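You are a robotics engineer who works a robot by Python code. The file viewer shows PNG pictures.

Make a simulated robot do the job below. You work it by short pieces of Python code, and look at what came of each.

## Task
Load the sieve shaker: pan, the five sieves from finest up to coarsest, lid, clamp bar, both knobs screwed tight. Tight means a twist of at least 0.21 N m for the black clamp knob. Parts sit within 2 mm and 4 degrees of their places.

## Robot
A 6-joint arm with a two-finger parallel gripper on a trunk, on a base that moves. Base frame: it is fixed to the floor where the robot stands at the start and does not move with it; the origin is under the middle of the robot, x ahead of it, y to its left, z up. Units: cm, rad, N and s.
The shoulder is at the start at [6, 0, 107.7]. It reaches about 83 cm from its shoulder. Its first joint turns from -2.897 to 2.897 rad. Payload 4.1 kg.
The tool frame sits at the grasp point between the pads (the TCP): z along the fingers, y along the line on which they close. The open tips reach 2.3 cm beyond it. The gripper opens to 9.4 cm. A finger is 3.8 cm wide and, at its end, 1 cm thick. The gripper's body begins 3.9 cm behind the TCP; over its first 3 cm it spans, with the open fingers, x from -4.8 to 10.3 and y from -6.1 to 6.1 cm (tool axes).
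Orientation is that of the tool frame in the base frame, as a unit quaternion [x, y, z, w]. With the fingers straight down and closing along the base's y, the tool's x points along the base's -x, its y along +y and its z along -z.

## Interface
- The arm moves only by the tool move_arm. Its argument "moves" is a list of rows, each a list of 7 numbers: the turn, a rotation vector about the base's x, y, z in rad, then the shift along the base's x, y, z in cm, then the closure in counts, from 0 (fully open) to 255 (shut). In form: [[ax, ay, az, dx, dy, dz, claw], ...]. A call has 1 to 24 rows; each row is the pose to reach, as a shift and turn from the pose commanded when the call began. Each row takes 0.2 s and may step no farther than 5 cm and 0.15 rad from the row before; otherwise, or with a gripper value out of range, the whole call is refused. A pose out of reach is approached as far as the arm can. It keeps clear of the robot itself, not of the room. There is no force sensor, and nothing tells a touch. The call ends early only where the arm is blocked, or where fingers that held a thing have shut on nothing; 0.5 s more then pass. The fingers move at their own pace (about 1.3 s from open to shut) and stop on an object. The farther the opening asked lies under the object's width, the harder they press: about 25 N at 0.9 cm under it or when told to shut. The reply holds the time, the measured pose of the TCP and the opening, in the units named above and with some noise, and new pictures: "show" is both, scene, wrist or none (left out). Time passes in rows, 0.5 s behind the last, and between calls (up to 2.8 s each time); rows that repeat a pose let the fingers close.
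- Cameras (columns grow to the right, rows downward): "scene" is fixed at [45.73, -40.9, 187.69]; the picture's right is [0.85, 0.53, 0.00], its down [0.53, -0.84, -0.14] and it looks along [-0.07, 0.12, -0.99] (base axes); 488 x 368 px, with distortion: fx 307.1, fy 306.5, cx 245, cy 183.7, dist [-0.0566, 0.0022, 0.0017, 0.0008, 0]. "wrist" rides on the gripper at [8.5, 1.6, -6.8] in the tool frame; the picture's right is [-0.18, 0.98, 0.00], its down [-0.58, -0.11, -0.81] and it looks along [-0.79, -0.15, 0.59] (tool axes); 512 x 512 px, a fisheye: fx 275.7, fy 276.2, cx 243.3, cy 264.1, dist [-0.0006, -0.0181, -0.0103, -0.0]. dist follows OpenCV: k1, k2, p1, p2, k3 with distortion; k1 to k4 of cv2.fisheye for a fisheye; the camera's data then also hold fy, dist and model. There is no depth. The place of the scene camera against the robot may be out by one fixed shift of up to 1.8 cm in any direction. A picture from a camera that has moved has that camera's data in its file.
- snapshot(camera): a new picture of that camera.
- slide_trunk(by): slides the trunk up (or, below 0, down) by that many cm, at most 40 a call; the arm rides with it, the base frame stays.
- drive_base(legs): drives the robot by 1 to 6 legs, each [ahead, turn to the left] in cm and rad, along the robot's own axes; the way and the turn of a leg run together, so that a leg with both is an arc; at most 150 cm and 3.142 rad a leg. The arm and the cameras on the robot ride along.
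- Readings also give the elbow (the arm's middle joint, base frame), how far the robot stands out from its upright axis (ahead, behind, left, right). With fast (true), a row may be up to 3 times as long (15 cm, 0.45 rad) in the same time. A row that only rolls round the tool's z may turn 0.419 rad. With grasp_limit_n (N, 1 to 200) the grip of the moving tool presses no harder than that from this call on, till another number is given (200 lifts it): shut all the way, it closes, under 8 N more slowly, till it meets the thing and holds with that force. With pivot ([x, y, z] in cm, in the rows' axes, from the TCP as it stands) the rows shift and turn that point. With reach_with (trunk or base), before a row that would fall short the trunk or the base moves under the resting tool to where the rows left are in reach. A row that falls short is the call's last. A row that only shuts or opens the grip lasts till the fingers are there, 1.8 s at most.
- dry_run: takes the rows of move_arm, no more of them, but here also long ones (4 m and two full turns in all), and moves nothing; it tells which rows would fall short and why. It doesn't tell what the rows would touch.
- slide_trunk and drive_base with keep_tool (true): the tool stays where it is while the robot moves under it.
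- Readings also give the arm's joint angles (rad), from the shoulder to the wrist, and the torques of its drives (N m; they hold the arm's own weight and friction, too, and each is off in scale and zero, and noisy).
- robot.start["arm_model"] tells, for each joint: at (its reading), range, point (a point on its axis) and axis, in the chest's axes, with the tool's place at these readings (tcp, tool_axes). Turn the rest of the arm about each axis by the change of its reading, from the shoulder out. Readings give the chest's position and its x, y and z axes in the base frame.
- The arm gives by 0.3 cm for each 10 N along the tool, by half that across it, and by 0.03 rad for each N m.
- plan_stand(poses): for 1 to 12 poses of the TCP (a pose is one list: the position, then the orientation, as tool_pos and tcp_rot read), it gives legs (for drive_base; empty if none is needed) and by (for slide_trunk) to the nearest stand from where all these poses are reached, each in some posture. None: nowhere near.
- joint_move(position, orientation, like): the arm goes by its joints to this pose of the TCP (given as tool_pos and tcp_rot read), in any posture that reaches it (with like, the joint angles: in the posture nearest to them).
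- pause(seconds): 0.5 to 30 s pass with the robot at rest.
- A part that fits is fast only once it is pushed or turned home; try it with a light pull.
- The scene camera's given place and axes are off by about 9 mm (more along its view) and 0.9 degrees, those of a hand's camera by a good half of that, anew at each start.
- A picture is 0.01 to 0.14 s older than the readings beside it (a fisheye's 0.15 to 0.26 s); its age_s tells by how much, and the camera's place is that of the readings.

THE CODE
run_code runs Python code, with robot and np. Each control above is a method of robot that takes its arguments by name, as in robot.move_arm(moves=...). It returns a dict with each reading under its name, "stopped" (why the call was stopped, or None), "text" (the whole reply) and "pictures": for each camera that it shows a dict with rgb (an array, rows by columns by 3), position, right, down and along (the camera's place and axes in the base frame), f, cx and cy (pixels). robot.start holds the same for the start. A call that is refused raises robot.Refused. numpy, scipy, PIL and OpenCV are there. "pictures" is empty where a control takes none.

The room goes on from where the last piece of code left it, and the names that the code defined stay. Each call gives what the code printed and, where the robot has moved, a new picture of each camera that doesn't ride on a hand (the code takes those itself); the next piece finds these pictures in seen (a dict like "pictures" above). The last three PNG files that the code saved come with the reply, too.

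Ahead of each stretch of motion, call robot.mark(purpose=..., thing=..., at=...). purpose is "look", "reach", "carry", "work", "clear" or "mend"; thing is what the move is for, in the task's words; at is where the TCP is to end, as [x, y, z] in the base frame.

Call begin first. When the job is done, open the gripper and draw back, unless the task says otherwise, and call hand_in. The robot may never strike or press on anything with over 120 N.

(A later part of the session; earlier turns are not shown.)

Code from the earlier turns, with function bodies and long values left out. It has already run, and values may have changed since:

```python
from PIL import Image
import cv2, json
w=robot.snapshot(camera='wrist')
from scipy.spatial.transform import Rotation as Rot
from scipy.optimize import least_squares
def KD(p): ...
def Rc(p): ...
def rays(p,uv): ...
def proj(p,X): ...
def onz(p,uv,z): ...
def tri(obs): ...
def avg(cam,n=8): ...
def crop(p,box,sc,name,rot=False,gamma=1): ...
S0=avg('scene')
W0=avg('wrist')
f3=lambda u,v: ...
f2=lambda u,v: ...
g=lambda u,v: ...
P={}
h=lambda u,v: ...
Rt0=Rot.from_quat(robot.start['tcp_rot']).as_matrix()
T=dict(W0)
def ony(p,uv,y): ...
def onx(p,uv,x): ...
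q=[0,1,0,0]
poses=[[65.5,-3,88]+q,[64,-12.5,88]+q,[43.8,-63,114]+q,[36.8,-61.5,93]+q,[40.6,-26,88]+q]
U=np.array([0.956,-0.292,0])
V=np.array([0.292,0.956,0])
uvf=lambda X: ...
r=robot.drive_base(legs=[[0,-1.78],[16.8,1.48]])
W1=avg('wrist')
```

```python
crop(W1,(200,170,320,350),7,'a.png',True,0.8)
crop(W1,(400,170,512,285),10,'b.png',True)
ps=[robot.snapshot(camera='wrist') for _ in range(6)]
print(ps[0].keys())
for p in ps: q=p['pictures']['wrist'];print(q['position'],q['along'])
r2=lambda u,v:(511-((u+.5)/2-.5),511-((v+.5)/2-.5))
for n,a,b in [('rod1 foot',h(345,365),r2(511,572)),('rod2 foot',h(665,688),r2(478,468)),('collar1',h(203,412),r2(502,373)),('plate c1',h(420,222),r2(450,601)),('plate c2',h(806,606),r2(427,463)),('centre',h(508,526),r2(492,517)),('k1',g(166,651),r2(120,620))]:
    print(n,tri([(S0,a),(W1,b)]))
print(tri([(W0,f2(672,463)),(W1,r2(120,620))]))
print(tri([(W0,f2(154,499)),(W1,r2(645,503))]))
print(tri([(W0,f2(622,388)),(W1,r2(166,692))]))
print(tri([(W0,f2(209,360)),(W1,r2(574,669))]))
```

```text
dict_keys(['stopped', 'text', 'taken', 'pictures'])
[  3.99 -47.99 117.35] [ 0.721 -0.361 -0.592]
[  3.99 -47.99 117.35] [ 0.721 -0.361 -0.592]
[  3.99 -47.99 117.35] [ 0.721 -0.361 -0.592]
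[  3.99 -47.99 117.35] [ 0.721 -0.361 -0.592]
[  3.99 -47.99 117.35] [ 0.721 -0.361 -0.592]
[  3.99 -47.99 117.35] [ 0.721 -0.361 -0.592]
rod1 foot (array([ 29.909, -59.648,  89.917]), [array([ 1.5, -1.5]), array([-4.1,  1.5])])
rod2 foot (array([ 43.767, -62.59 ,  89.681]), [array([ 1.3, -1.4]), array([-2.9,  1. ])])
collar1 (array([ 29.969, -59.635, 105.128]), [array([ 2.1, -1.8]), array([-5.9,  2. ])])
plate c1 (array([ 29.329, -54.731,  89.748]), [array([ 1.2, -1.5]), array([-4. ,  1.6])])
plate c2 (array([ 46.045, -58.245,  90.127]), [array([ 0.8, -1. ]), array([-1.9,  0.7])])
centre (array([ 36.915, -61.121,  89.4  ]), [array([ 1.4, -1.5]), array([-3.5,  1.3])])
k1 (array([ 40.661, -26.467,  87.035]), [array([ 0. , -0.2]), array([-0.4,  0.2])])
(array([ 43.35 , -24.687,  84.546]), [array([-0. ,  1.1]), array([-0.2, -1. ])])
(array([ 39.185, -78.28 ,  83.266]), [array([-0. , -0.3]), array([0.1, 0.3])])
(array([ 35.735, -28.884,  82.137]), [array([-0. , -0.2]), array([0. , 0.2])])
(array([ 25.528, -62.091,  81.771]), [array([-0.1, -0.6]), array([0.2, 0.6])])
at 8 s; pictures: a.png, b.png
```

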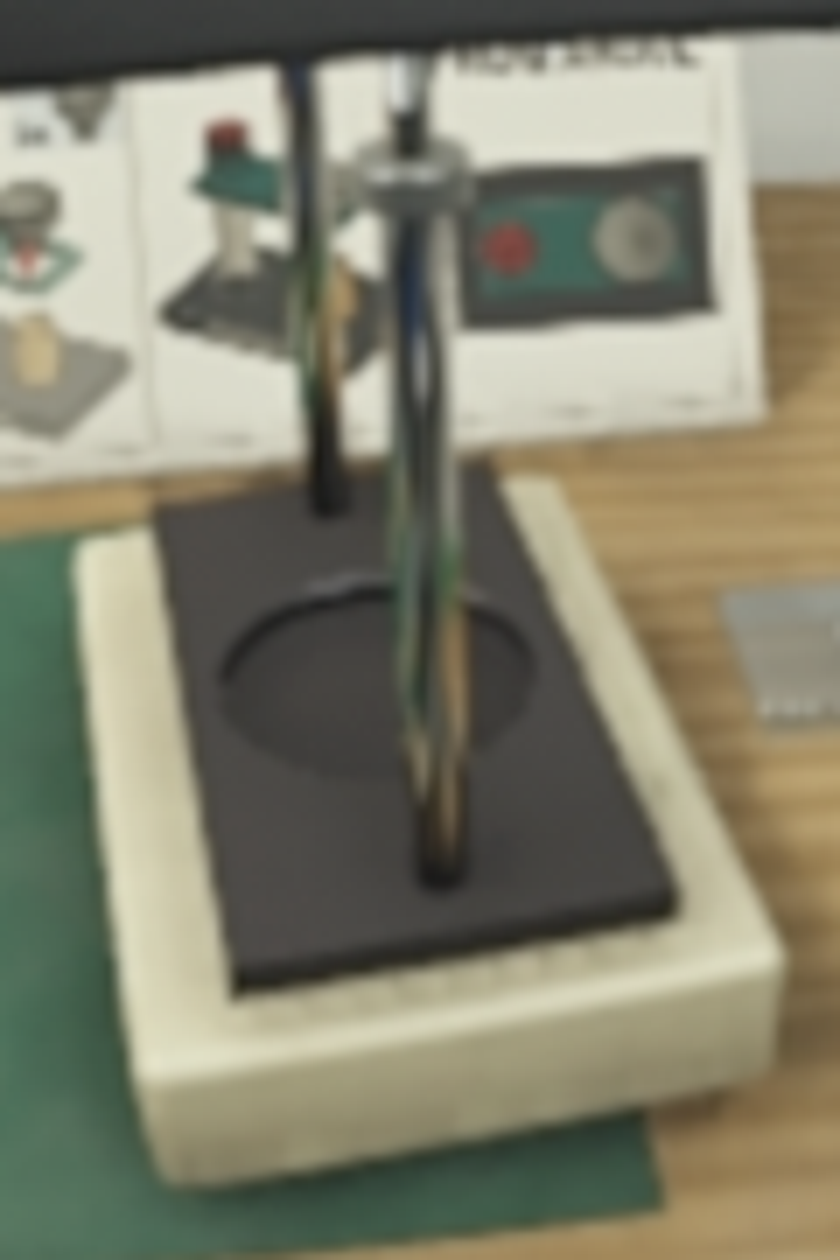

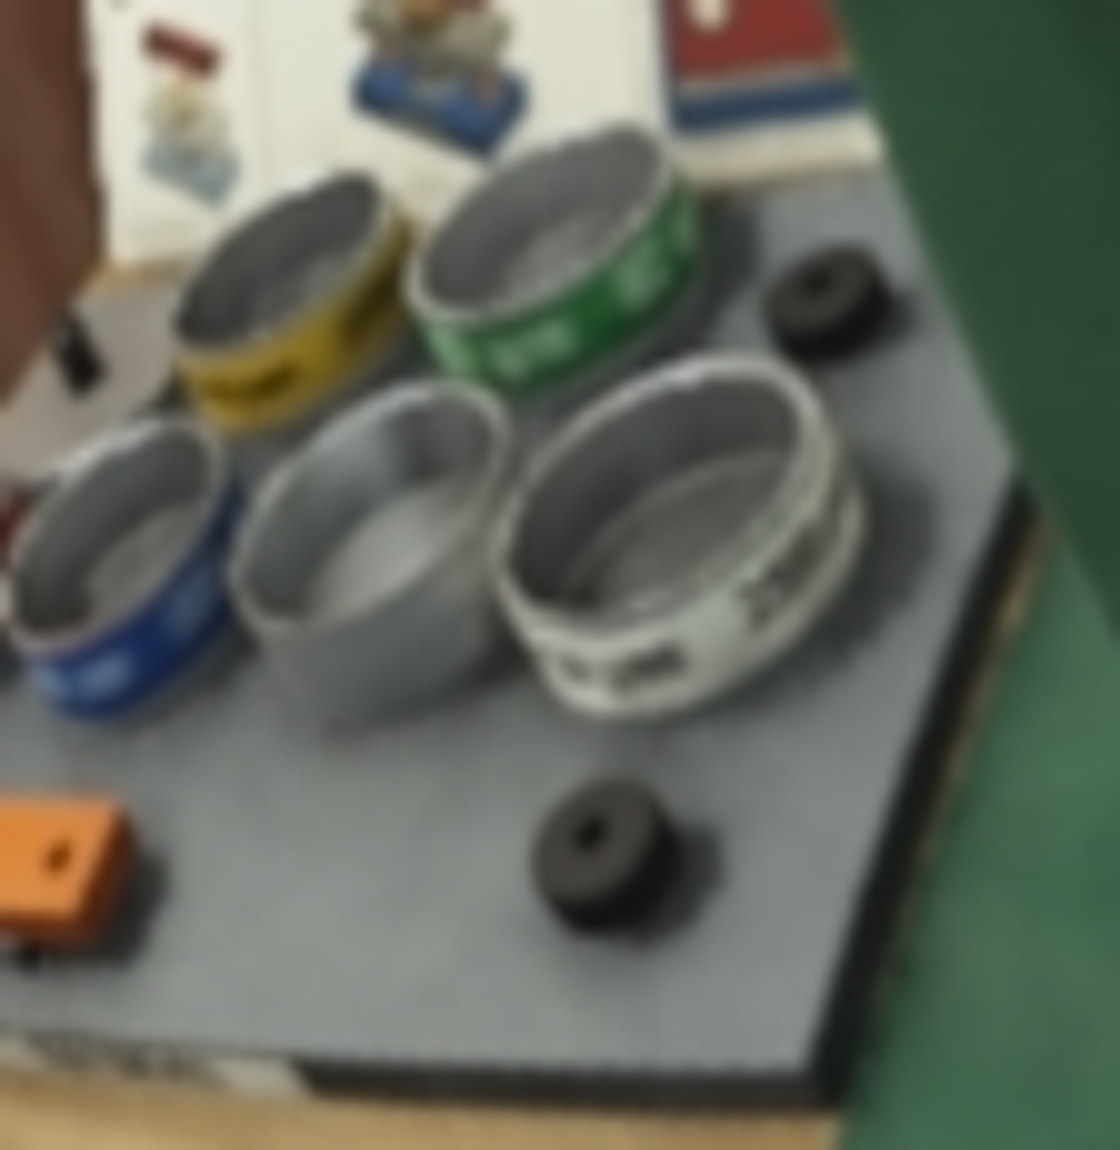

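```python
R0=Rot.from_quat([0,1,0,0])
def Rpsi(psi): return Rot.from_rotvec([0,0,psi])*R0
def psi_of(q):
    M=Rot.from_quat(q).as_matrix();return np.arctan2(-M[1,0],-M[0,0])
C=dict(p=np.array(r['tool_pos'],float),psi=psi_of(r['tcp_rot']),claw=0)
LOG=[]
def send(ps,psis,claws,**kw):
    rows=[[0,0,float(a-C['psi']),*map(float,np.array(p)-C['p']),float(c)] for p,a,c in zip(ps,psis,claws)]
    r=robot.move_arm(moves=rows,**kw)
    C['p']=np.array(ps[-1],float);C['psi']=float(psis[-1]);C['claw']=claws[-1]
    LOG.append((dict(C),{k:v for k,v in r.items() if k!='pictures'}))
    print('t',r['t'],'cmd',C['p'],round(np.degrees(C['psi']),1),'meas-cmd',np.array(r['tool_pos'])-C['p'],'dRot',(Rot.from_quat(r['tcp_rot'])*Rpsi(C['psi']).inv()).as_rotvec(),'open',r['opening'],'tq',r['joint torques'],'STOP '+str(r['stopped']) if r['stopped'] else '')
    return r
def path(wps,vmax=3.5,wmax=0.14,blend=3.0,nmin=3):
    pts=[np.r_[C['p'],C['psi']]]+[np.r_[np.array(p,float),a] for p,a in wps]
    k=vmax/wmax
    ln=lambda d:max(np.linalg.norm(d[:3]),abs(d[3])*k)
    dense=[pts[0]]
    for i in range(1,len(pts)-1):
        a,b,c=pts[i-1:i+2];la,lc=ln(b-a),ln(c-b)
        p0=b+(a-b)*min(blend/la,0.45);p2=b+(c-b)*min(blend/lc,0.45)
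        dense+=[(1-t)**2*p0+2*t*(1-t)*b+t*t*p2 for t in np.linspace(0,1,12)]
    dense.append(pts[-1]);dense=np.array(dense)
    s=np.r_[0,np.cumsum([ln(d) for d in np.diff(dense,axis=0)])]
    n=nmin
    while True:
        i=np.arange(n);w=np.minimum(1,np.minimum(i+0.7,n-i-0.5)/2.6);w=w/w.sum()*s[-1]
        if w.max()<=vmax: break
        n+=1
    ss=np.cumsum(w)
    return np.stack([np.interp(ss,s,dense[:,j]) for j in range(4)],1)
def go(wps,claw=None,vmax=3.5,wmax=0.14,blend=3.0,nmin=3,**kw):
    q=path(wps,vmax,wmax,blend,nmin);c=C['claw'] if claw is None else claw
    assert len(q)<=24,len(q)
    return send(q[:,:3],q[:,3],[c]*len(q),**kw)
PICS=[]
def look(n=6):
    p=avg('wrist',n);p['cmd']=dict(C);p['read']=LOG[-1][1] if LOG else r;p['id']=len(PICS);PICS.append(p)
    Rt=Rpsi(C['psi']).as_matrix()
    print('pic',p['id'],'cam in cmd tool',Rt.T@(p['position']-C['p']),Rt.T@p['along'],Rt.T@p['right'])
    return p
W1['cmd']=dict(C);W1['read']=r;W1['id']=0;PICS.append(W1)
rad=np.radians
robot.mark(purpose='reach',thing='pan',at=[52.5,-18.5,87])
r=go([([45,-21,97],rad(-20))],vmax=4.5)
W2=look()
crop(W2,(0,0,512,512),2,'a.png',True)
crop(W2,(150,150,450,330),5,'b.png',True)
```

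```text
t 11.5 cmd [ 45. -21.  97.] -20.0 meas-cmd [-0.02 -0.05  0.  ] dRot [-0.004 -0.001 -0.003] open 9.4 tq [-0.33, -9.89, 0.76, -5.68, 0.1, -0.01, -0.12] 
pic 1 cam in cmd tool [ 8.466  1.537 -6.81 ] [-0.794 -0.153  0.589] [-0.189  0.982  0.001]
at 11 s; pictures: scene, a.png, b.png
```

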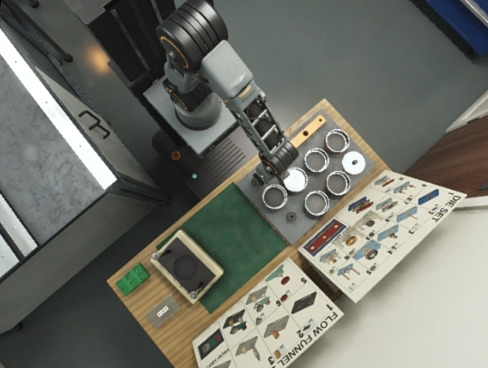

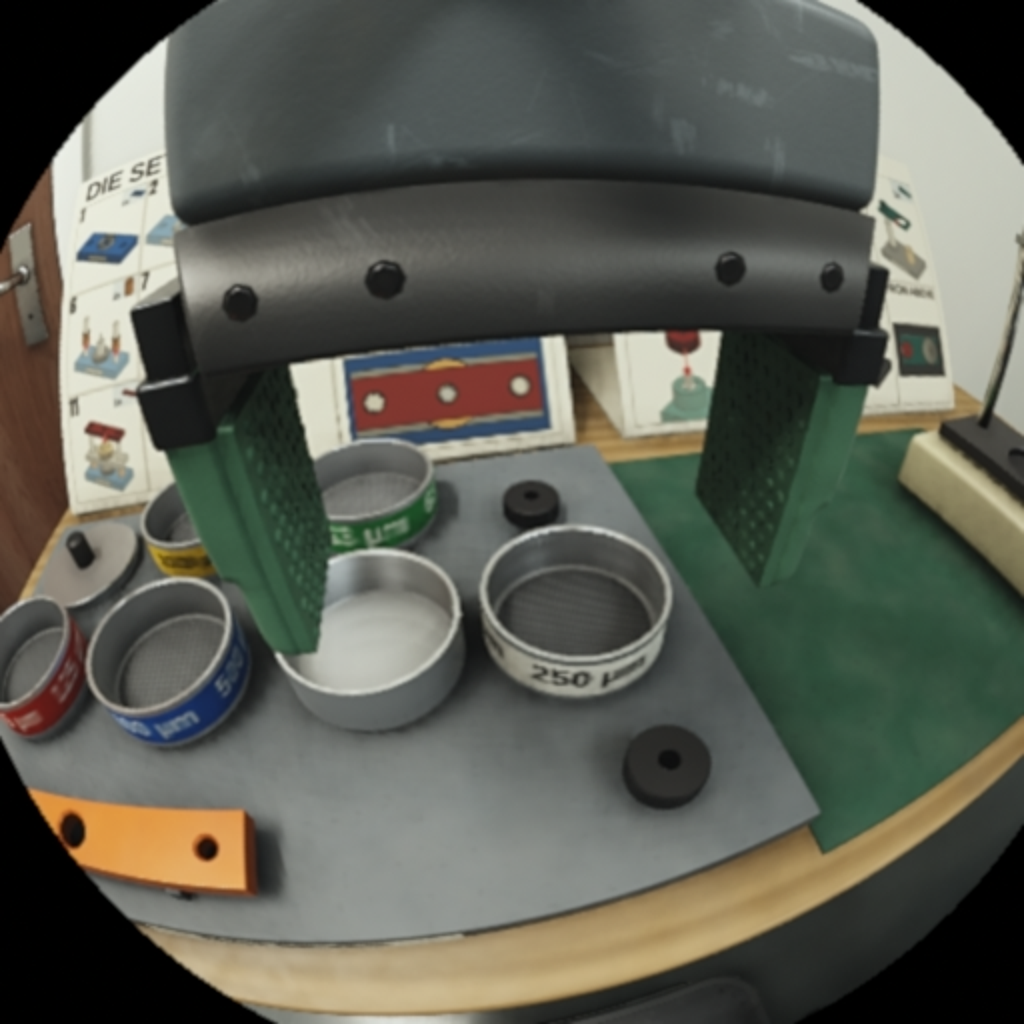

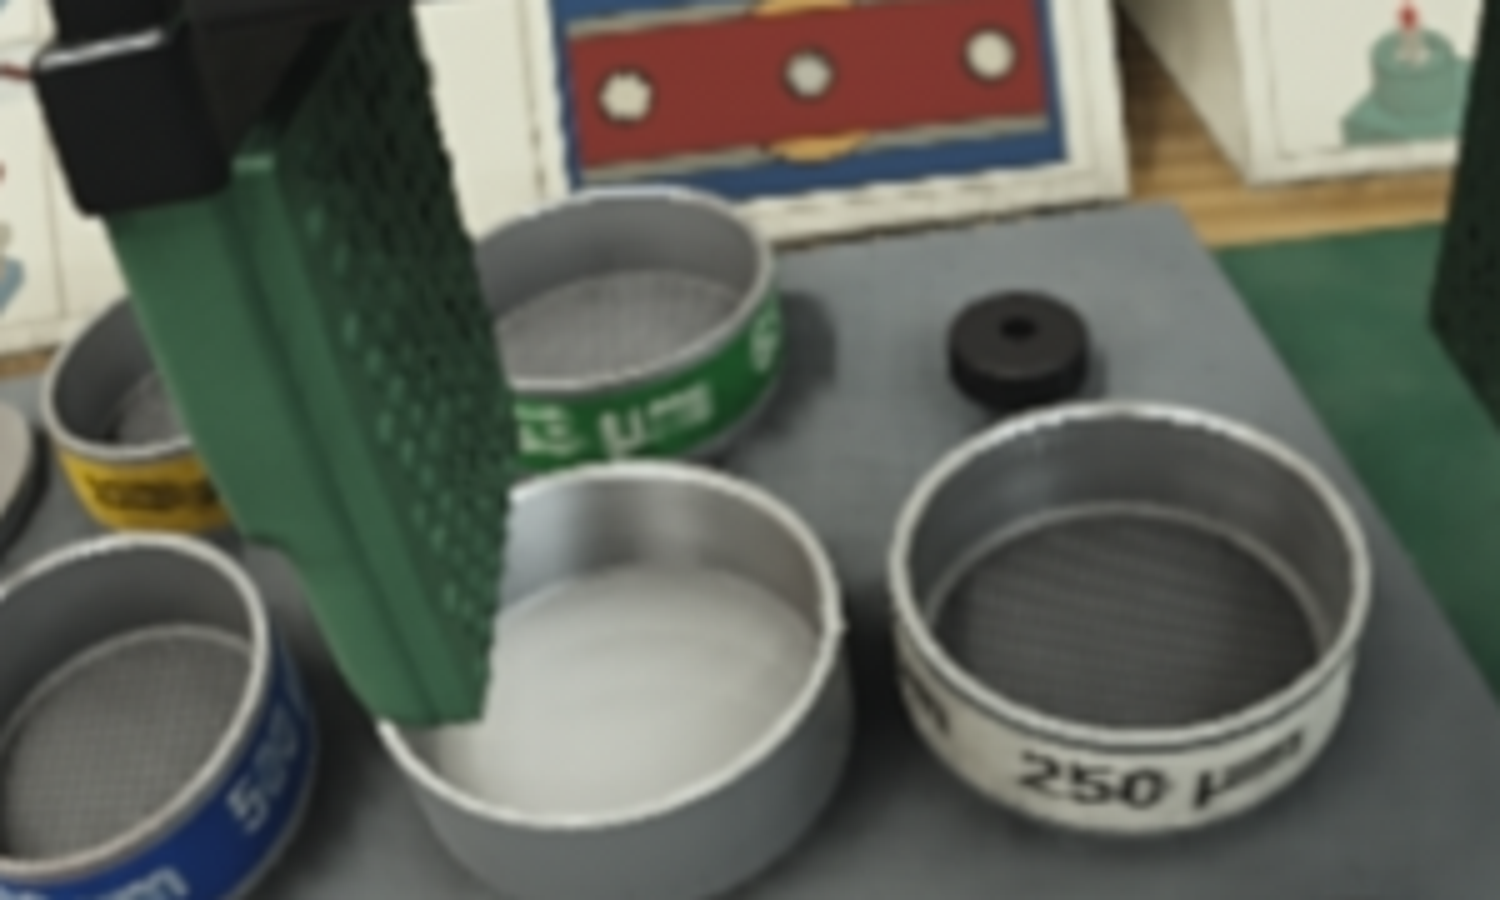

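```python
from scipy import ndimage as ndi
def circ(c,R,n=120,a0=0,a1=2*np.pi):
    a=np.linspace(a0,a1,n,endpoint=False);return np.array(c,float)+np.c_[R*np.cos(a),R*np.sin(a),0*a]
def gray(p): return p['rgb'].astype(float)@np.array([.299,.587,.114])
def samp(G,uv,order=3): return ndi.map_coordinates(G,[uv[...,1],uv[...,0]],order=order,mode='nearest')
def cres(p,pts,c,R):
    X=onz(p,pts,c[2]);a=np.arctan2(X[:,1]-c[1],X[:,0]-c[0])
    for _ in range(2):
        q=proj(p,np.array(c)+np.c_[R*np.cos(a),R*np.sin(a),0*a]);q2=proj(p,np.array(c)+np.c_[R*np.cos(a+1e-3),R*np.sin(a+1e-3),0*a])
        t=(q2-q)/1e-3;L=np.linalg.norm(t,axis=1);a=a+np.clip(((pts-q)*t).sum(1)/L**2,-.2,.2)
    return ((pts-q)[:,0]*t[:,1]-(pts-q)[:,1]*t[:,0])/L
def overlay(p,curves,name,box=None,sc=4,pts=None,gamma=1,m=15):
    uvs=[proj(p,c) for c in curves]
    if box is None:
        a=np.vstack(uvs);H,Wd=p['rgb'].shape[:2];box=(max(0,int(a[:,0].min())-m),max(0,int(a[:,1].min())-m),min(Wd,int(a[:,0].max())+m),min(H,int(a[:,1].max())+m))
    x0,y0,x1,y1=box
    c=p['rgb'][y0:y1,x0:x1]
    if gamma!=1: c=(255*(c/255.)**gamma).astype(np.uint8)
    im=np.array(Image.fromarray(c).resize(((x1-x0)*sc,(y1-y0)*sc),Image.BICUBIC))
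    cols=[(255,0,0),(0,255,255),(255,0,255),(255,255,0),(0,255,0)]
    for i,uv in enumerate(uvs):
        for u in uv: cv2.circle(im,tuple(np.round(((u-[x0,y0]+.5)*sc-.5)*16).astype(int)),16,cols[i%5],-1,cv2.LINE_AA,4)
    if pts is not None:
        for u in pts: cv2.circle(im,tuple(np.round(((u-[x0,y0]+.5)*sc-.5)*16).astype(int)),16,(0,0,255),-1,cv2.LINE_AA,4)
    I=Image.fromarray(im)
    if p['model']=='fisheye': I=I.rotate(180)
    I.save(name);return box
def virt(p,target,width,name=None,n=600,gamma=1):
    o=np.array(p['position']);a=np.array(target,float)-o;d=np.linalg.norm(a);a/=d
    rt=np.cross(a,[0,0,1]);rt/=np.linalg.norm(rt);dn=np.cross(a,rt)
    s=(np.arange(n)+.5-n/2)/n*width
    X=np.array(target)+s[None,:,None]*rt+s[:,None,None]*dn
    uv=proj(p,X.reshape(-1,3)).reshape(n,n,2).astype(np.float32)
    im=cv2.remap(p['rgb'],uv[...,0],uv[...,1],cv2.INTER_CUBIC)
    if gamma!=1: im=(255*(im/255.)**gamma).astype(np.uint8)
    if name: Image.fromarray(im).save(name)
    return im
for n,o in [('k1',[(W0,f2(672,463)),(W1,r2(120,620)),(W2,r2(669.5,760))]),('k2',[(W0,f2(626,566)),(W1,r2(164,512)),(W2,r2(531,495))]),('barh1',[(W1,r2(11,625)),(W2,r2(206,848))]),('tray',[(W1,r2(161,667)),(W2,r2(820,812))])]:
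    print(n,tri(o))
man={'white':[(482,595),(575,527),(670,595),(577,659),(510,639),(645,641),(510,546),(640,546)],'pan':[(378,552),(458,610),(355,692),(281,657),(435,570),(420,673),(305,681)],'blue':[(182,579),(229,625),(125,711),(90,670),(120,606),(190,689)],'red':[(45,599),(69,630),(5,704),(48,675),(10,612)],'green':[(375,440),(432,470),(350,518),(400,506),(325,455),(415,448)]}
for n,l in man.items():
    pts=np.array([r2(*x) for x in l])
    for z in (86.5,87.5):
        f=least_squares(lambda x:cres(W2,pts,[x[0],x[1],z],x[2]),[*(P[n][:2]+[2,1]),4]);print(n,z,f.x,np.abs(f.fun).max().round(2))
Image.fromarray(np.hstack([virt(W2,[59,1,86],12),virt(W2,[66,-11,86],12)])).save('a.png')
```

```text
k1 (array([ 42.522, -25.167,  85.384]), [array([-1.3,  1.7]), array([ 0.2, -0.5]), array([ 1.1, -3.5])])
k2 (array([ 58.648, -28.969,  85.473]), [array([-0.6,  1.2]), array([0.3, 0.6]), array([ 0.1, -3.8])])
barh1 (array([46.636, -8.535, 85.689]), [array([-0.4,  0.5]), array([ 1. , -1.8])])
tray (array([ 37.183, -29.363,  83.841]), [array([-0.2,  0.7]), array([ 0.1, -1.6])])
white 86.5 [ 51.202 -26.927   4.1  ] 0.86
white 87.5 [ 50.415 -26.334   3.863] 0.86
pan 86.5 [ 54.218 -18.11    4.032] 0.66
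pan 87.5 [ 53.257 -18.027   3.799] 0.66
blue 86.5 [57.212 -8.067  4.042] 0.66
blue 87.5 [56.077 -8.563  3.809] 0.66
red 86.5 [60.093  1.711  3.916] 0.66
red 87.5 [58.792  0.649  3.689] 0.66
green 86.5 [ 64.644 -21.284   3.985] 0.48
green 87.5 [ 63.08  -21.017   3.755] 0.48
at 11 s; pictures: a.png
```

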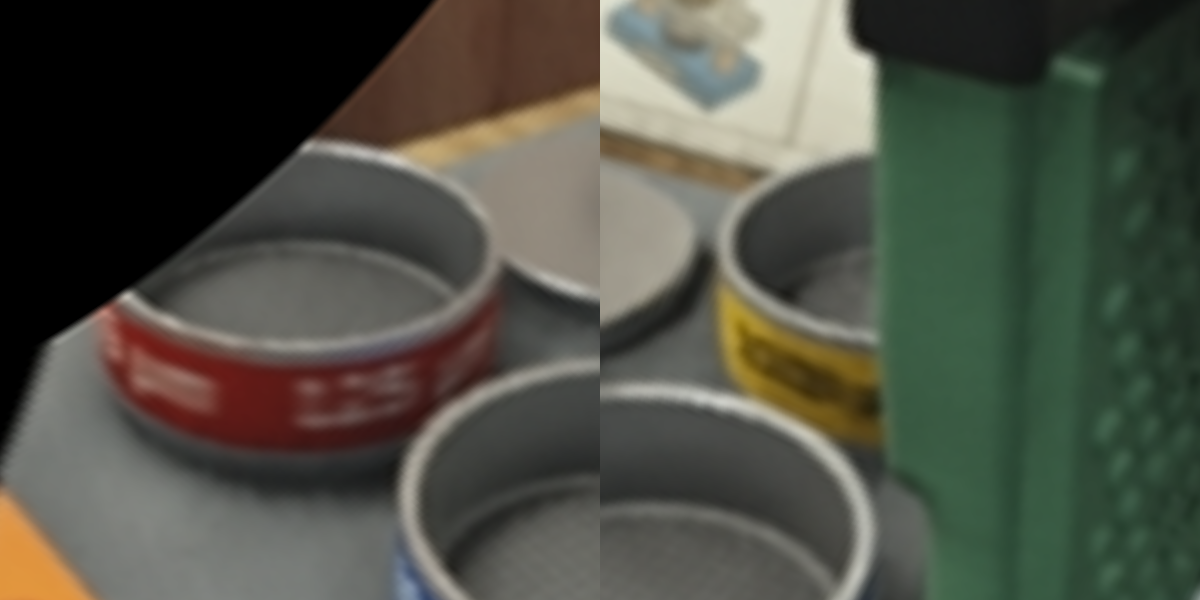

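```python
r=go([([53.7,-18.0,92.5],rad(-67))],vmax=3.5)
W3=look()
crop(W3,(0,0,512,512),2,'a.png',True)
```

```text
t 13.8 cmd [ 53.7 -18.   92.5] -67.0 meas-cmd [ 0.2  -0.12 -0.1 ] dRot [ 0.001 -0.003 -0.006] open 9.4 tq [-1.09, -13.57, 0.79, -5.85, 0.09, 0.18, -0.12] 
pic 2 cam in cmd tool [ 8.362  1.67  -6.83 ] [-0.791 -0.15   0.593] [-0.188  0.982 -0.001]
at 14 s; pictures: scene, a.png
```

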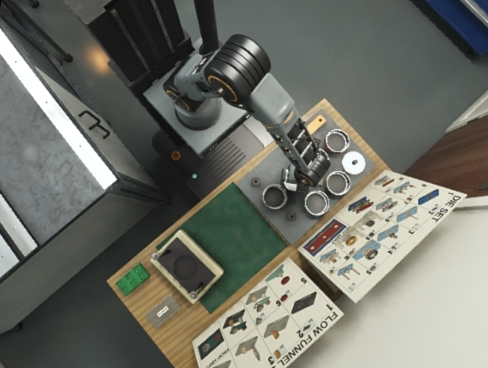

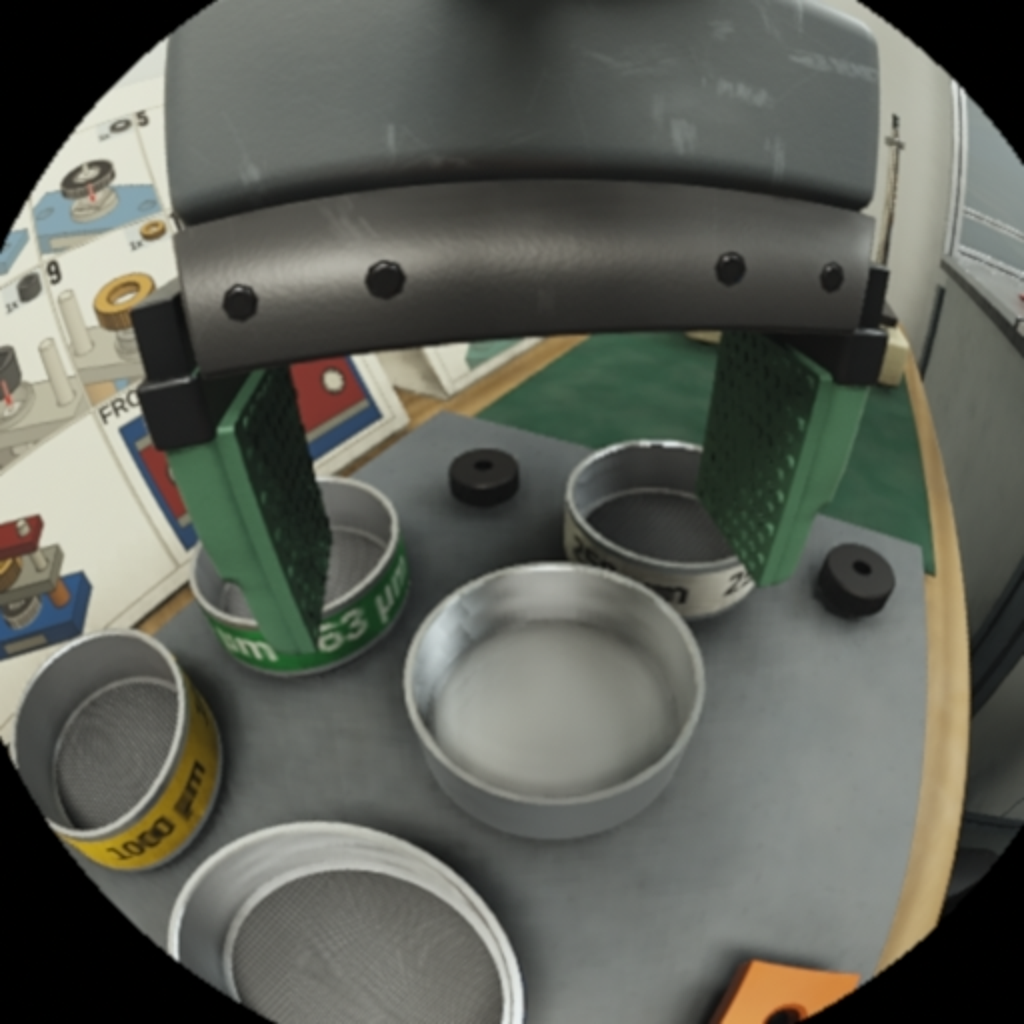

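```python
def polymask(polys,dil=2):
    m=np.zeros((512,512),np.uint8)
    for pl in polys: cv2.fillPoly(m,[np.round([r2(*x) for x in pl]).astype(np.int32)],1)
    return ndi.binary_dilation(m,iterations=dil)
BODY=[(160,0),(882,0),(890,270),(886,384),(835,386),(724,333),(500,342),(290,366),(220,440),(152,450),(130,310),(172,230)]
FL=[(165,448),(290,362),(333,545),(318,655),(275,655),(240,590),(220,578)]
FR=[(724,330),(866,385),(830,505),(795,578),(760,588),(695,492)]
DARK=ndi.binary_dilation(ndi.binary_opening(np.max([w_['rgb'].max(2) for w_ in (W0,W1,W2,W3)],0)<14,iterations=2),iterations=4)
MOPEN=polymask([BODY,FL,FR])|DARK
def feat(p,X,kind='ridge',w=3,mask=None,minc=10,G=None,closed=True):
    G=gray(p) if G is None else G
    uv=proj(p,X);t=(np.roll(uv,-1,0)-np.roll(uv,1,0)) if closed else np.gradient(uv,axis=0)
    t/=np.linalg.norm(t,axis=1)[:,None];nrm=np.c_[t[:,1],-t[:,0]]
    if closed and ((uv-uv.mean(0))*nrm).sum()<0: nrm=-nrm
    s=np.arange(-w-3,w+3.01,0.1);Q=uv[:,None]+s[None,:,None]*nrm[:,None]
    I=samp(G,Q)
    if kind=='ridge': F=-ndi.gaussian_filter1d(I,13,axis=1,order=2,mode='nearest')*13**2*2.5
    elif kind=='up': F=ndi.gaussian_filter1d(I,6,axis=1,order=1,mode='nearest')*30
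    elif kind=='down': F=-ndi.gaussian_filter1d(I,6,axis=1,order=1,mode='nearest')*30
    elif kind=='valley': F=ndi.gaussian_filter1d(I,13,axis=1,order=2,mode='nearest')*13**2*2.5
    F=F[:,30:-30];k=F.argmax(1);ok=(k>0)&(k<F.shape[1]-1)&(F.max(1)>minc)
    pts=Q[np.arange(len(uv)),k+30]
    ok&=(pts.min(1)>3)&(pts[:,0]<G.shape[1]-4)&(pts[:,1]<G.shape[0]-4)
    if mask is not None:
        ii=np.clip(pts.round().astype(int),0,511);ok&=~mask[ii[:,1],ii[:,0]]
    return pts[ok]
def fitc(p,pts,c,R,free='xyz'):
    def un(x):
        cc=np.array(c,float);RR=R;cc[:2]=x[:2]
        if free=='xyz': cc[2]=x[2]
        if free=='xyR': RR=x[2]
        return cc,RR
    x0=list(c[:2])+({'xyz':[c[2]],'xyR':[R],'xy':[]}[free])
    f=least_squares(lambda x:cres(p,pts,*un(x)),x0,loss='soft_l1',f_scale=0.3)
    return (*un(f.x),f.fun)
def track(p,c,R,free='xyz',kind='ridge',mask=None,ws=(4,2.5,1.5),n=120,minc=10,G=None):
    for w_ in ws:
        pts=feat(p,circ(c,R,n),kind,w_,mask,minc,G);c,R,e=fitc(p,pts,c,R,free)
    return c,R,pts[np.abs(e)<0.9],float(np.sqrt(np.mean(e**2)))
man3={'pan':[(555,565),(409,685),(700,690),(555,802),(450,600),(660,603),(460,770),(660,766)],'white':[(568,497),(650,444),(600,455),(600,550),(680,566),(735,563)],'green':[(340,481),(395,525),(345,603),(195,575),(220,615),(380,568)],'yellow':[(118,634),(182,700),(80,834),(20,730),(55,660),(155,790)],'blue':[(320,825),(175,940),(516,990),(225,852),(450,873),(195,997)]}
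RIM={}
for p,mm in ((W2,man),(W3,man3)):
    for n,l in mm.items():
        pts=np.array([r2(*x) for x in l]);c,R,e=fitc(p,pts,[*(P[n][:2]+[2,1]),87],3.9,'xyR')
        c,R,pts,e=track(p,c,R,'xyR',mask=MOPEN,ws=(2,1.5));RIM[(p['id'],n)]=pts;print(p['id'],n,c,round(R,3),len(pts),round(e,2))
overlay(W3,[],'a.png',(130,0,512,310),3,np.vstack([v for k,v in RIM.items() if k[0]==2]))
def tiles(items,name,hw=10,sc=12,cols=6,gamma=.8):
    ims=[]
    for p,uv in items:
        n=2*hw*sc;s=-(np.arange(n)+.5-n/2)/sc*(1 if p['model']=='fisheye' else -1)
        mx,my=np.meshgrid(uv[0]+s,uv[1]+s);im=cv2.remap(p['rgb'],mx.astype(np.float32),my.astype(np.float32),cv2.INTER_CUBIC)
        im=(255*(im/255.)**gamma).astype(np.uint8)
        cv2.drawMarker(im,(n//2,n//2),(255,0,0),cv2.MARKER_CROSS,12,1);im[0]=255;im[:,0]=255;ims.append(im)
    while len(ims)%cols: ims.append(ims[0]*0)
    Image.fromarray(np.vstack([np.hstack(ims[i:i+cols]) for i in range(0,len(ims),cols)])).save(name)
LM={'k1':[(W0,f2(672,463)),(W1,r2(117,621)),(W2,r2(669.5,760)),(W3,r2(863,568))],
'k2':[(W0,f2(626,566)),(W1,r2(164,511)),(W2,r2(531,495)),(W3,r2(484,465))],
'bh1':[(W0,f2(825,479)),(W1,r2(11,625)),(W2,r2(206,848))],
'trayA':[(W1,r2(161,667)),(W2,r2(820,812)),(W3,r2(921,547))],
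'trayB':[(W2,r2(592,445)),(W3,r2(445,411))],
'matA':[(W0,f2(622,388)),(W1,r2(166,692)),(W2,r2(824,853)),(W3,r2(934,575))],
'dot3':[(W0,f2(583,625)),(W2,r2(519.5,385)),(W3,r2(333,380))],
'dot2':[(W0,f2(622,626)),(W2,r2(447,393))],
'dot1':[(W0,f2(661,626)),(W2,r2(374,402))]}
tiles([o for v in LM.values() for o in v],'b.png')
crop(W3,(60,170,460,420),4,'c.png',True,0.7)
```

```text
1 white [ 50.87  -26.635  87.   ] 3.943 120 0.26
1 pan [ 53.849 -18.03   87.   ] 3.945 87 0.27
1 blue [56.719 -8.241 87.   ] 3.952 120 0.17
1 red [59.593  1.488 87.   ] 3.909 72 0.16
1 green [ 64.025 -21.109  87.   ] 3.883 73 0.43
2 pan [ 53.373 -18.455  87.   ] 4.007 113 0.41
2 white [ 50.442 -27.057  87.   ] 3.899 58 0.28
2 green [ 63.687 -21.408  87.   ] 3.985 72 0.36
2 yellow [ 66.537 -11.59   87.   ] 3.952 94 0.43
2 blue [56.228 -8.602 87.   ] 4.039 58 0.42
at 14 s; pictures: a.png, b.png, c.png
```

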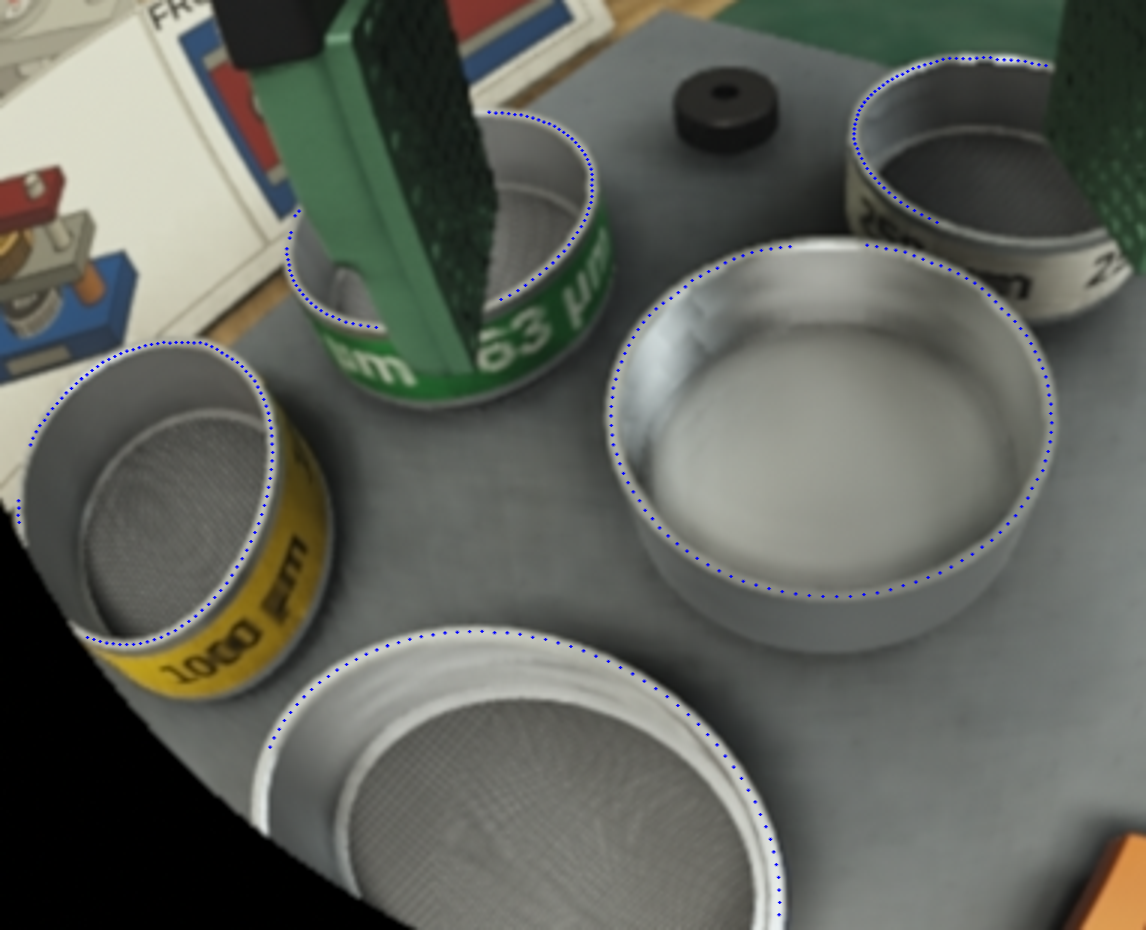

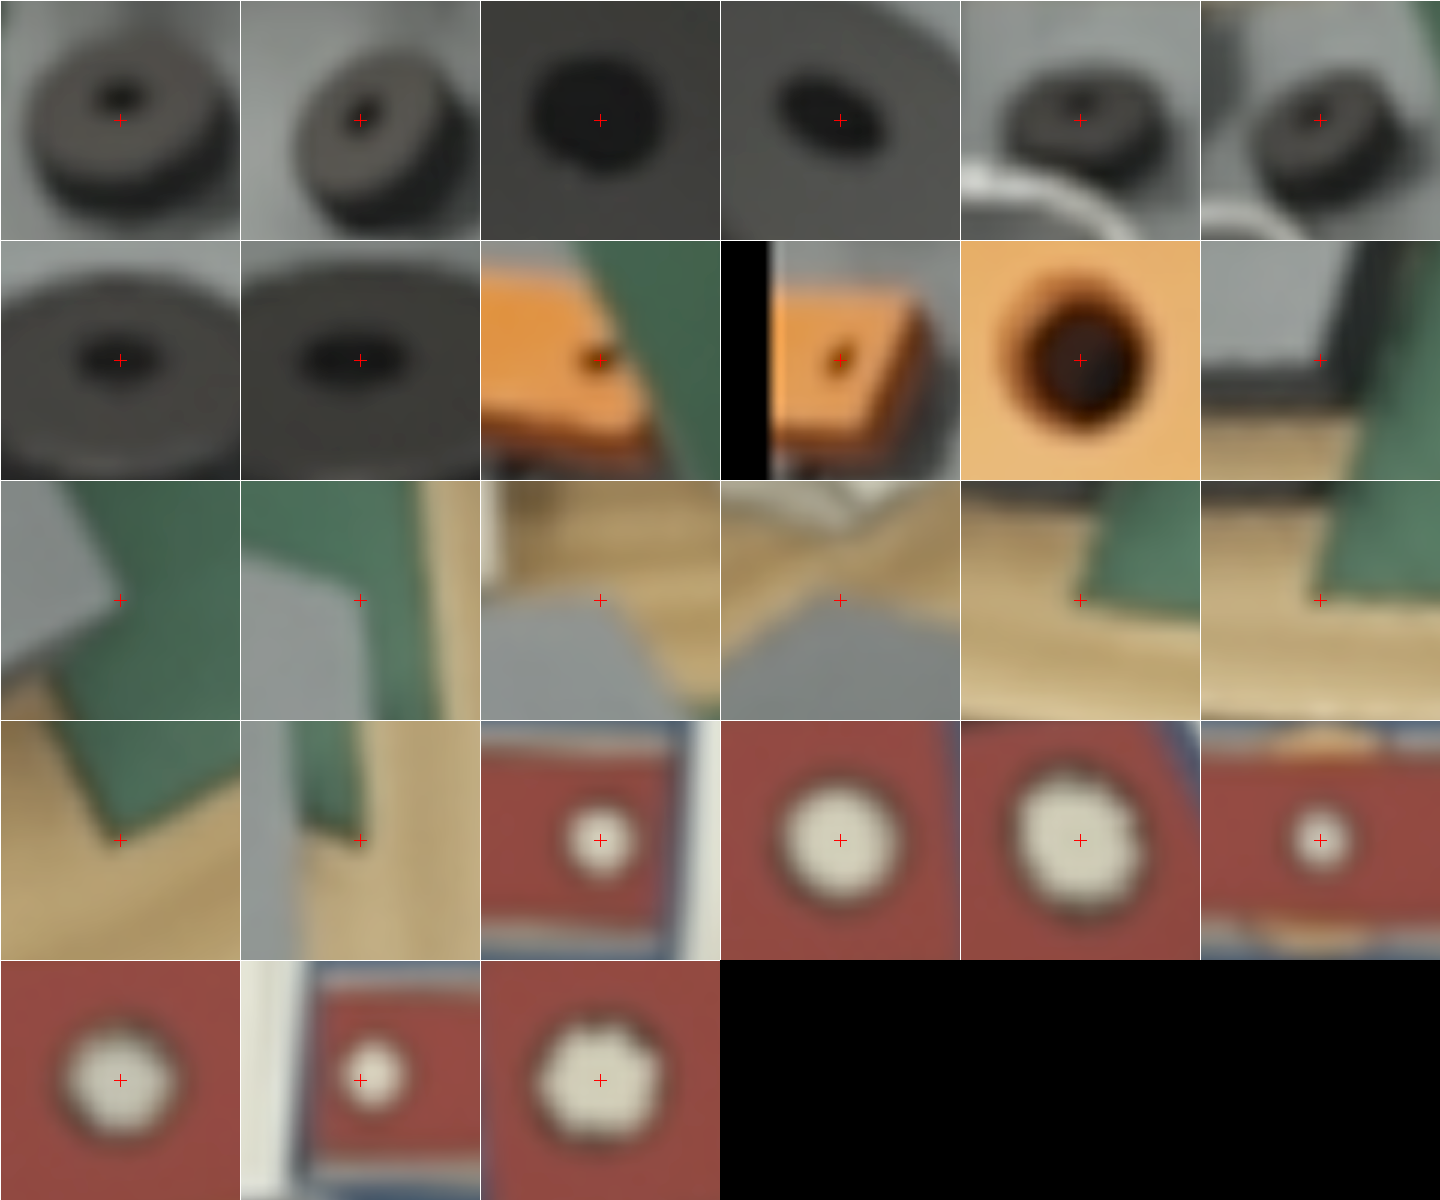

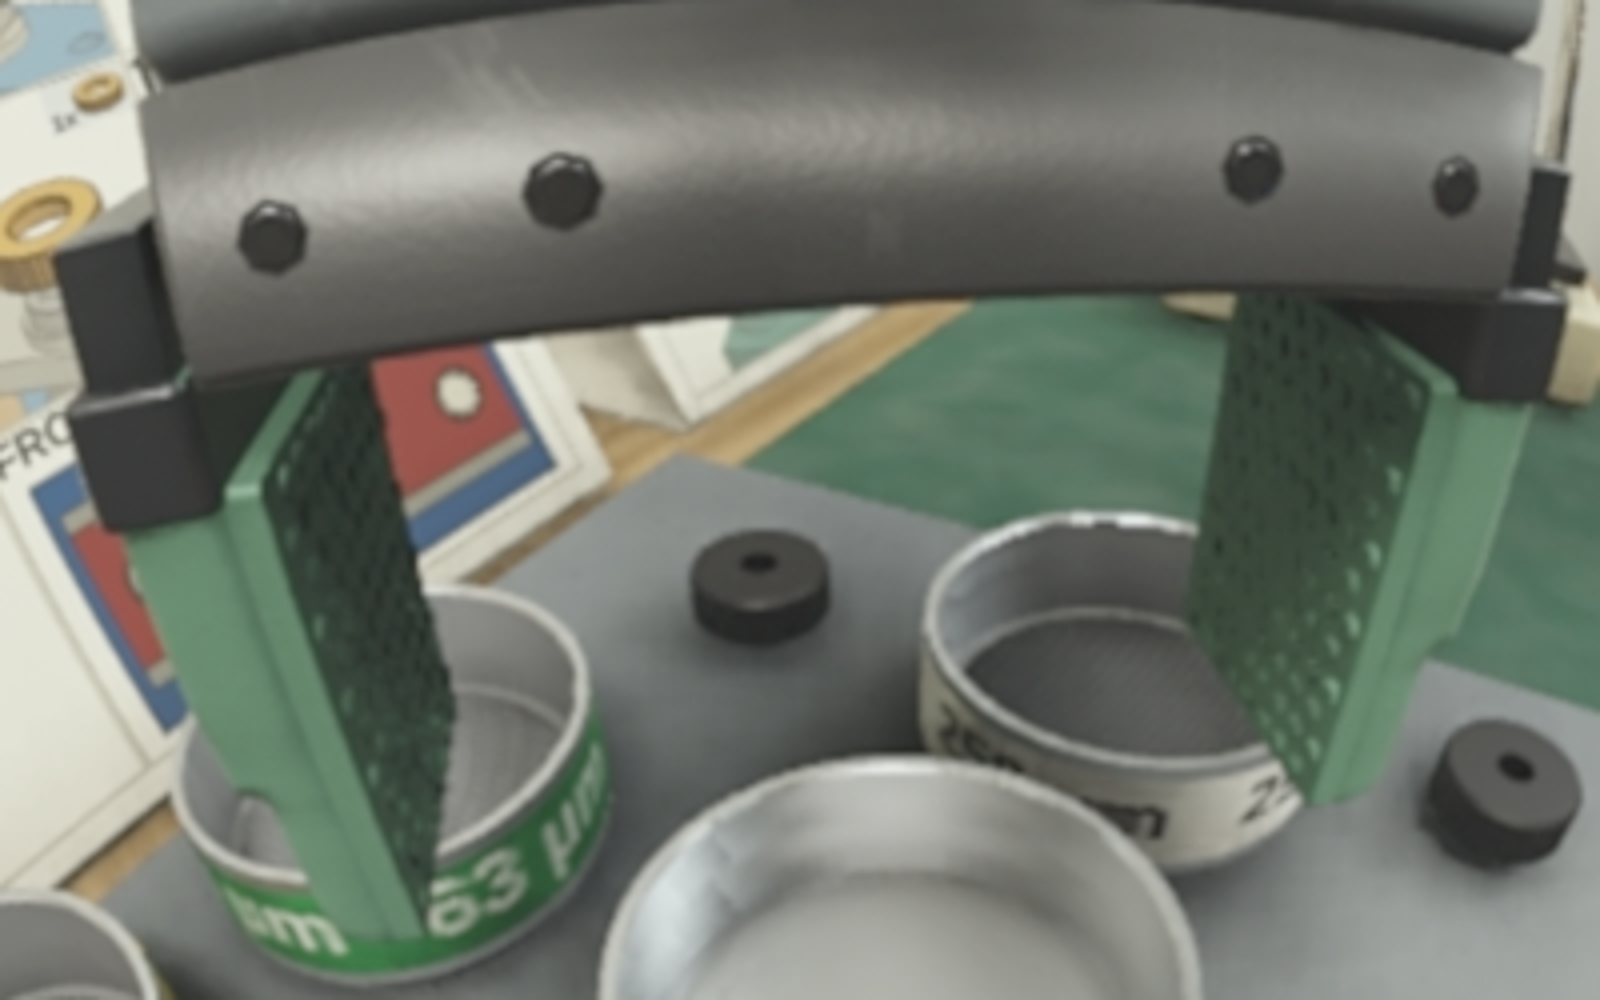

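```python
offs={'k1':[(0,-22),(3,-8),(-3,-5),(-9,-4)],'k2':[(0,-19),(-8,-5),(-2,0),(-6,0)],'bh1':[(0,0),(0,0),(-5,-7)],'trayA':[(0,6),(2,0),(0,-8)],'trayB':[(8,-18),(0,-6)],'matA':[(0,2),(-6,0),(-4,10),(6,10)],'dot3':[(1,2),(1,1),(-2,-3)],'dot2':[(1,0),(2,1)],'dot1':[(13,-5),(0,1)]}
W0['id']=-1
OBS={k:[(p['id'],np.array(uv)-np.array(o)/12) for (p,uv),o in zip(v,offs[k])] for k,v in LM.items()}
OBS['label']=[(-1,np.array(f2(154,499))),(0,np.array(r2(645,503)))]
OBS['matB']=[(-1,np.array(f2(209,360))),(0,np.array(r2(574,669)))]
OBS['rod2f']=[(0,np.array(r2(478,468))),(1,np.array(r2(985,424)))]
OBS['col1']=[(0,np.array(r2(502,375))),(2,np.array(r2(895,142)))]
cc=lambda X,Y:np.array([459-((X+.5)/4-.5),419-((Y+.5)/4-.5)])
SYM={'s1':(cc(273,237),cc(1456,186)),'s2':(cc(563,190),cc(1253,168)),'pti':(cc(260,492),cc(1432,388)),'pto':(cc(226,490),cc(1453,388)),'pbi':(cc(424,938),cc(1311,806)),'pfar':(cc(456,712),cc(1187,622)),'blk':(cc(107,530),cc(1555,398))}
SYM0={'s1':[2,4,-5.5],'s2':[2,2.5,-5.5],'pti':[1.8,4.7,-3.5],'pto':[1.8,5,-3.5],'pbi':[1.6,4.7,1.6],'pfar':[-1.6,4.7,1.6],'blk':[1.8,6,-3.5]}
Rct=Rc(T);pct=np.array([8.5,1.6,-6.8])
def pic(i): return W0 if i==-1 else PICS[i]
def toolpose(p):
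    Rt=Rc(p)@Rct.T;return np.array(p['position'])-Rt@pct,Rt
def mkcam(p,cal,pt,Rt):
    q=dict(p);Rr=Rt@Rot.from_rotvec(cal[3:6]).as_matrix()@Rct
    q['position']=pt+Rt@(pct+cal[:3]);q['right'],q['down'],q['along']=Rr.T;q['tp']=pt;q['tR']=Rt
    if len(cal)>6: q['f']=W0['f']*(1+cal[6]);q['fy']=W0['fy']*(1+cal[6]);q['cx']=W0['cx']+cal[7];q['cy']=W0['cy']+cal[8]
    return q
def cam(p,cal=None,d=np.zeros(6)):
    cal=CAL if cal is None else cal
    pt,Rt=toolpose(p);return mkcam(p,cal,pt+d[:3],Rot.from_rotvec(d[3:]).as_matrix()@Rt)
def tcam(p,cal=None): return mkcam(p,CAL if cal is None else cal,np.zeros(3),np.eye(3))
def solve(v0,fun):
    ks=list(v0);sz=np.cumsum([0]+[np.size(v0[k]) for k in ks])
    un=lambda x:{k:x[sz[i]:sz[i+1]] for i,k in enumerate(ks)}
    f=least_squares(lambda x:np.concatenate([np.ravel(e) for e in fun(un(x)).values()]),np.concatenate([np.ravel(np.array(v0[k],float)) for k in ks]),loss='soft_l1',f_scale=2,x_scale='jac')
    sd=np.sqrt(np.diag(np.linalg.pinv(f.jac.T@f.jac)))
    return un(f.x),un(sd),fun(un(f.x))
def BA(sym=True,intr=False):
    ids=sorted({i for v in OBS.values() for i,_ in v}|{k[0] for k in RIM})
    v0={'cal':np.zeros(9 if intr else 6),'R':[3.95],'zs':[87],'zp':[87]}
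    for i in ids: v0['d%d'%i]=np.zeros(6)
    for k,o in OBS.items(): v0[k]=tri([(pic(i),uv) for i,uv in o])[0]
    for (i,n),pts in RIM.items(): v0[n]=fitc(pic(i),pts,[*(P[n][:2]+[2,1]),87],3.95,'xy')[0][:2]
    if sym: v0.update(SYM0)
    def fun(v):
        e={'cal':v['cal']/np.array([.35,.35,.35,.006,.006,.006,.01,2,2])[:len(v['cal'])]};cs={}
        for i in ids:
            d=v['d%d'%i];cs[i]=cam(pic(i),v['cal'],d);e['d%d'%i]=d/([.3,.3,.08,.002,.002,.006] if i==-1 else [.07,.07,.07,.002,.002,.002])
        for k,o in OBS.items(): e[k]=np.array([proj(cs[i],v[k])[0]-uv for i,uv in o])/0.5
        for (i,n),pts in RIM.items(): e[(i,n)]=cres(cs[i],pts[::4],[*v[n],v['zp' if n=='pan' else 'zs'][0]],v['R'][0])/0.6
        if sym:
            tc=tcam(W0,v['cal'])
            for k,(a,b) in SYM.items(): e[k]=(proj(tc,[v[k],v[k]*[1,-1,1]])-[a,b])/(0.4 if k[0]=='s' else 0.9)
            e['scr']=(v['s1']-v['s2'])[[0,2]]/0.01
            e['pad']=np.array([(v['pti'][1]-4.75)/.1,(v['pbi'][1]-v['pti'][1])/.03,(v['pfar'][1]-4.72)/.1,(v['pfar'][0]+v['pbi'][0])/.15,(v['pfar'][2]-v['pbi'][2])/.1])
        return e
    return solve(v0,fun)
for sym,intr in ((False,False),(True,True),(True,False)):
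    v,sd,e=BA(sym,intr);print('---',sym,intr,sum((np.array(x)**2).sum() for x in e.values()))
    for k in v:
        if not intr and sym or k in('cal','R','zs','zp','pan'): print(k,v[k].round(4).tolist(),sd[k],np.abs(e[k]).max().round(1) if k in e else '')
CAL=v['cal'].copy()
```

```text
--- False False 68.05927914054847
cal [0.4932, 0.0568, 0.003, -0.0009, -0.0107, 0.0019] [0.18  0.149 0.35  0.002 0.002 0.003] 1.8
R [3.9073] [0.023] 
zs [87.4489] [0.365] 
zp [87.4286] [0.364] 
pan [53.2858, -17.857] [0.134 0.145] 
--- True True 68.37539570644755
cal [0.3956, 0.0154, 0.0076, -0.0032, -0.0088, 0.0011, 0.0021, 0.3857, -0.5138] [0.127 0.039 0.35  0.002 0.003 0.003 0.002 1.113 0.877] 1.5
R [3.8921] [0.02] 
zs [87.4733] [0.363] 
zp [87.4557] [0.361] 
pan [53.3189, -17.95] [0.083 0.096] 
--- True False 70.4857741968094
cal [0.3707, 0.0177, 0.0067, -0.002, -0.0103, 0.0028] [0.122 0.038 0.35  0.001 0.002 0.002] 1.7
R [3.8945] [0.019] 
zs [87.4931] [0.362] 
zp [87.4711] [0.361] 
d-1 [0.0148, 0.0484, -0.0184, -0.0004, 0.0003, -0.0045] [0.14  0.151 0.075 0.002 0.002 0.003] 0.7
d0 [0.0006, 0.0074, -0.0066, 0.0001, 0.0011, -0.0004] [0.067 0.067 0.062 0.002 0.002 0.002] 0.6
d1 [-0.0422, -0.0267, 0.0004, -0.002, 0.0015, 0.0013] [0.058 0.055 0.049 0.002 0.002 0.002] 1.0
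d2 [0.0407, 0.0163, 0.0204, -0.0024, -0.0044, -0.0002] [0.065 0.059 0.05  0.002 0.002 0.002] 2.2
k1 [42.3772, -25.1276, 85.9928] [0.096 0.092 0.363] 0.8
k2 [58.602, -29.0379, 86.0791] [0.098 0.111 0.367] 0.5
bh1 [46.3458, -8.7851, 86.2205] [0.156 0.152 0.413] 1.2
trayA [37.0299, -29.2837, 84.1679] [0.11  0.1   0.365] 1.1
trayB [63.5175, -36.9937, 84.5066] [0.153 0.198 0.387] 1.6
matA [35.4995, -28.903, 82.6727] [0.112 0.095 0.365] 0.9
dot3 [69.3963, -34.49, 87.2753] [0.16  0.155 0.373] 0.5
dot2 [71.0314, -29.4551, 87.2312] [0.397 0.168 0.412] 0.1
dot1 [72.7298, -24.4192, 87.2181] [0.499 0.15  0.432] 0.1
label [38.6202, -77.9574, 83.9032] [0.685 0.648 0.718] 0.5
matB [25.3599, -62.0221, 82.016] [0.34  0.263 0.594] 0.2
rod2f [44.4112, -62.3042, 89.4191] [0.168 0.146 0.372] 0.6
col1 [30.4129, -59.1671, 104.8553] [0.159 0.105 0.363] 0.8
white [50.3522, -26.386] [0.08  0.091] 
pan [53.3154, -17.9489] [0.082 0.095] 
blue [56.0935, -8.4034] [0.093 0.121] 
red [58.8967, 1.1983] [0.117 0.163] 
green [63.3901, -20.9348] [0.1   0.102] 
yellow [66.1654, -11.3092] [0.116 0.121] 
s1 [2.4977, 3.9538, -5.4004] [0.118 0.072 0.351] 0.3
s2 [2.4976, 2.1673, -5.4026] [0.118 0.04  0.351] 0.2
pti [1.7632, 4.7819, -3.3867] [0.107 0.069 0.354] 0.4
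pto [1.6747, 5.1043, -3.3795] [0.165 0.117 0.36 ] 0.7
pbi [1.7951, 4.783, 1.6418] [0.087 0.069 0.37 ] 0.3
pfar [-1.7575, 4.7597, 1.6312] [0.097 0.067 0.369] 0.4
blk [2.2269, 5.919, -3.5089] [0.164 0.141 0.36 ] 0.2
at 14 s; pictures: none, as the robot has not moved
```

```python
CAL[2]=0.6
POS={n:np.r_[v[n],v['zs'][0]-0.6] for n in ('white','pan','blue','red','green','yellow')}
for p in PICS:
    pt,Rt=toolpose(p);print(pt-p['cmd']['p'],np.array(p['read']['tool_pos'])-p['cmd']['p'],(Rot.from_matrix(Rt)*Rpsi(p['cmd']['psi']).inv()).as_rotvec())
def grip(c,n=1,**kw): return send([C['p']]*n,[C['psi']]*n,[c]*n,**kw)
r=go([([53.25,-17.92,90.2],rad(-68)),([53.25,-17.92,87.5],rad(-68))],vmax=1.6,blend=1)
r=grip(255)
W4=look()
crop(W4,(0,0,512,512),2,'a.png',True)
```

```text
[-0.14  -0.075  0.183] [0. 0. 0.] [-0.    -0.    -0.002]
[ 0.006 -0.129  0.044] [-0.02 -0.05  0.  ] [-0.003 -0.003 -0.005]
[ 0.091 -0.092  0.014] [ 0.2  -0.12 -0.1 ] [ 0.002 -0.001 -0.004]
t 15.2 cmd [ 53.25 -17.92  87.5 ] -68.0 meas-cmd [ 0.04 -0.13  0.01] dRot [-0.001 -0.004  0.   ] open 9.4 tq [-0.64, -15.0, 0.25, -4.63, 0.04, 0.0, -0.11] 
t 17.0 cmd [ 53.25 -17.92  87.5 ] -68.0 meas-cmd [ 0.09  0.02 -0.05] dRot [-0.001 -0.004  0.   ] open 7.88 tq [-0.44, -14.77, 0.6, -4.96, 0.04, 0.08, -0.03] 
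pic 3 cam in cmd tool [ 8.492  1.565 -6.77 ] [-0.792 -0.146  0.593] [-0.183  0.983 -0.003]
at 17 s; pictures: scene, a.png
```

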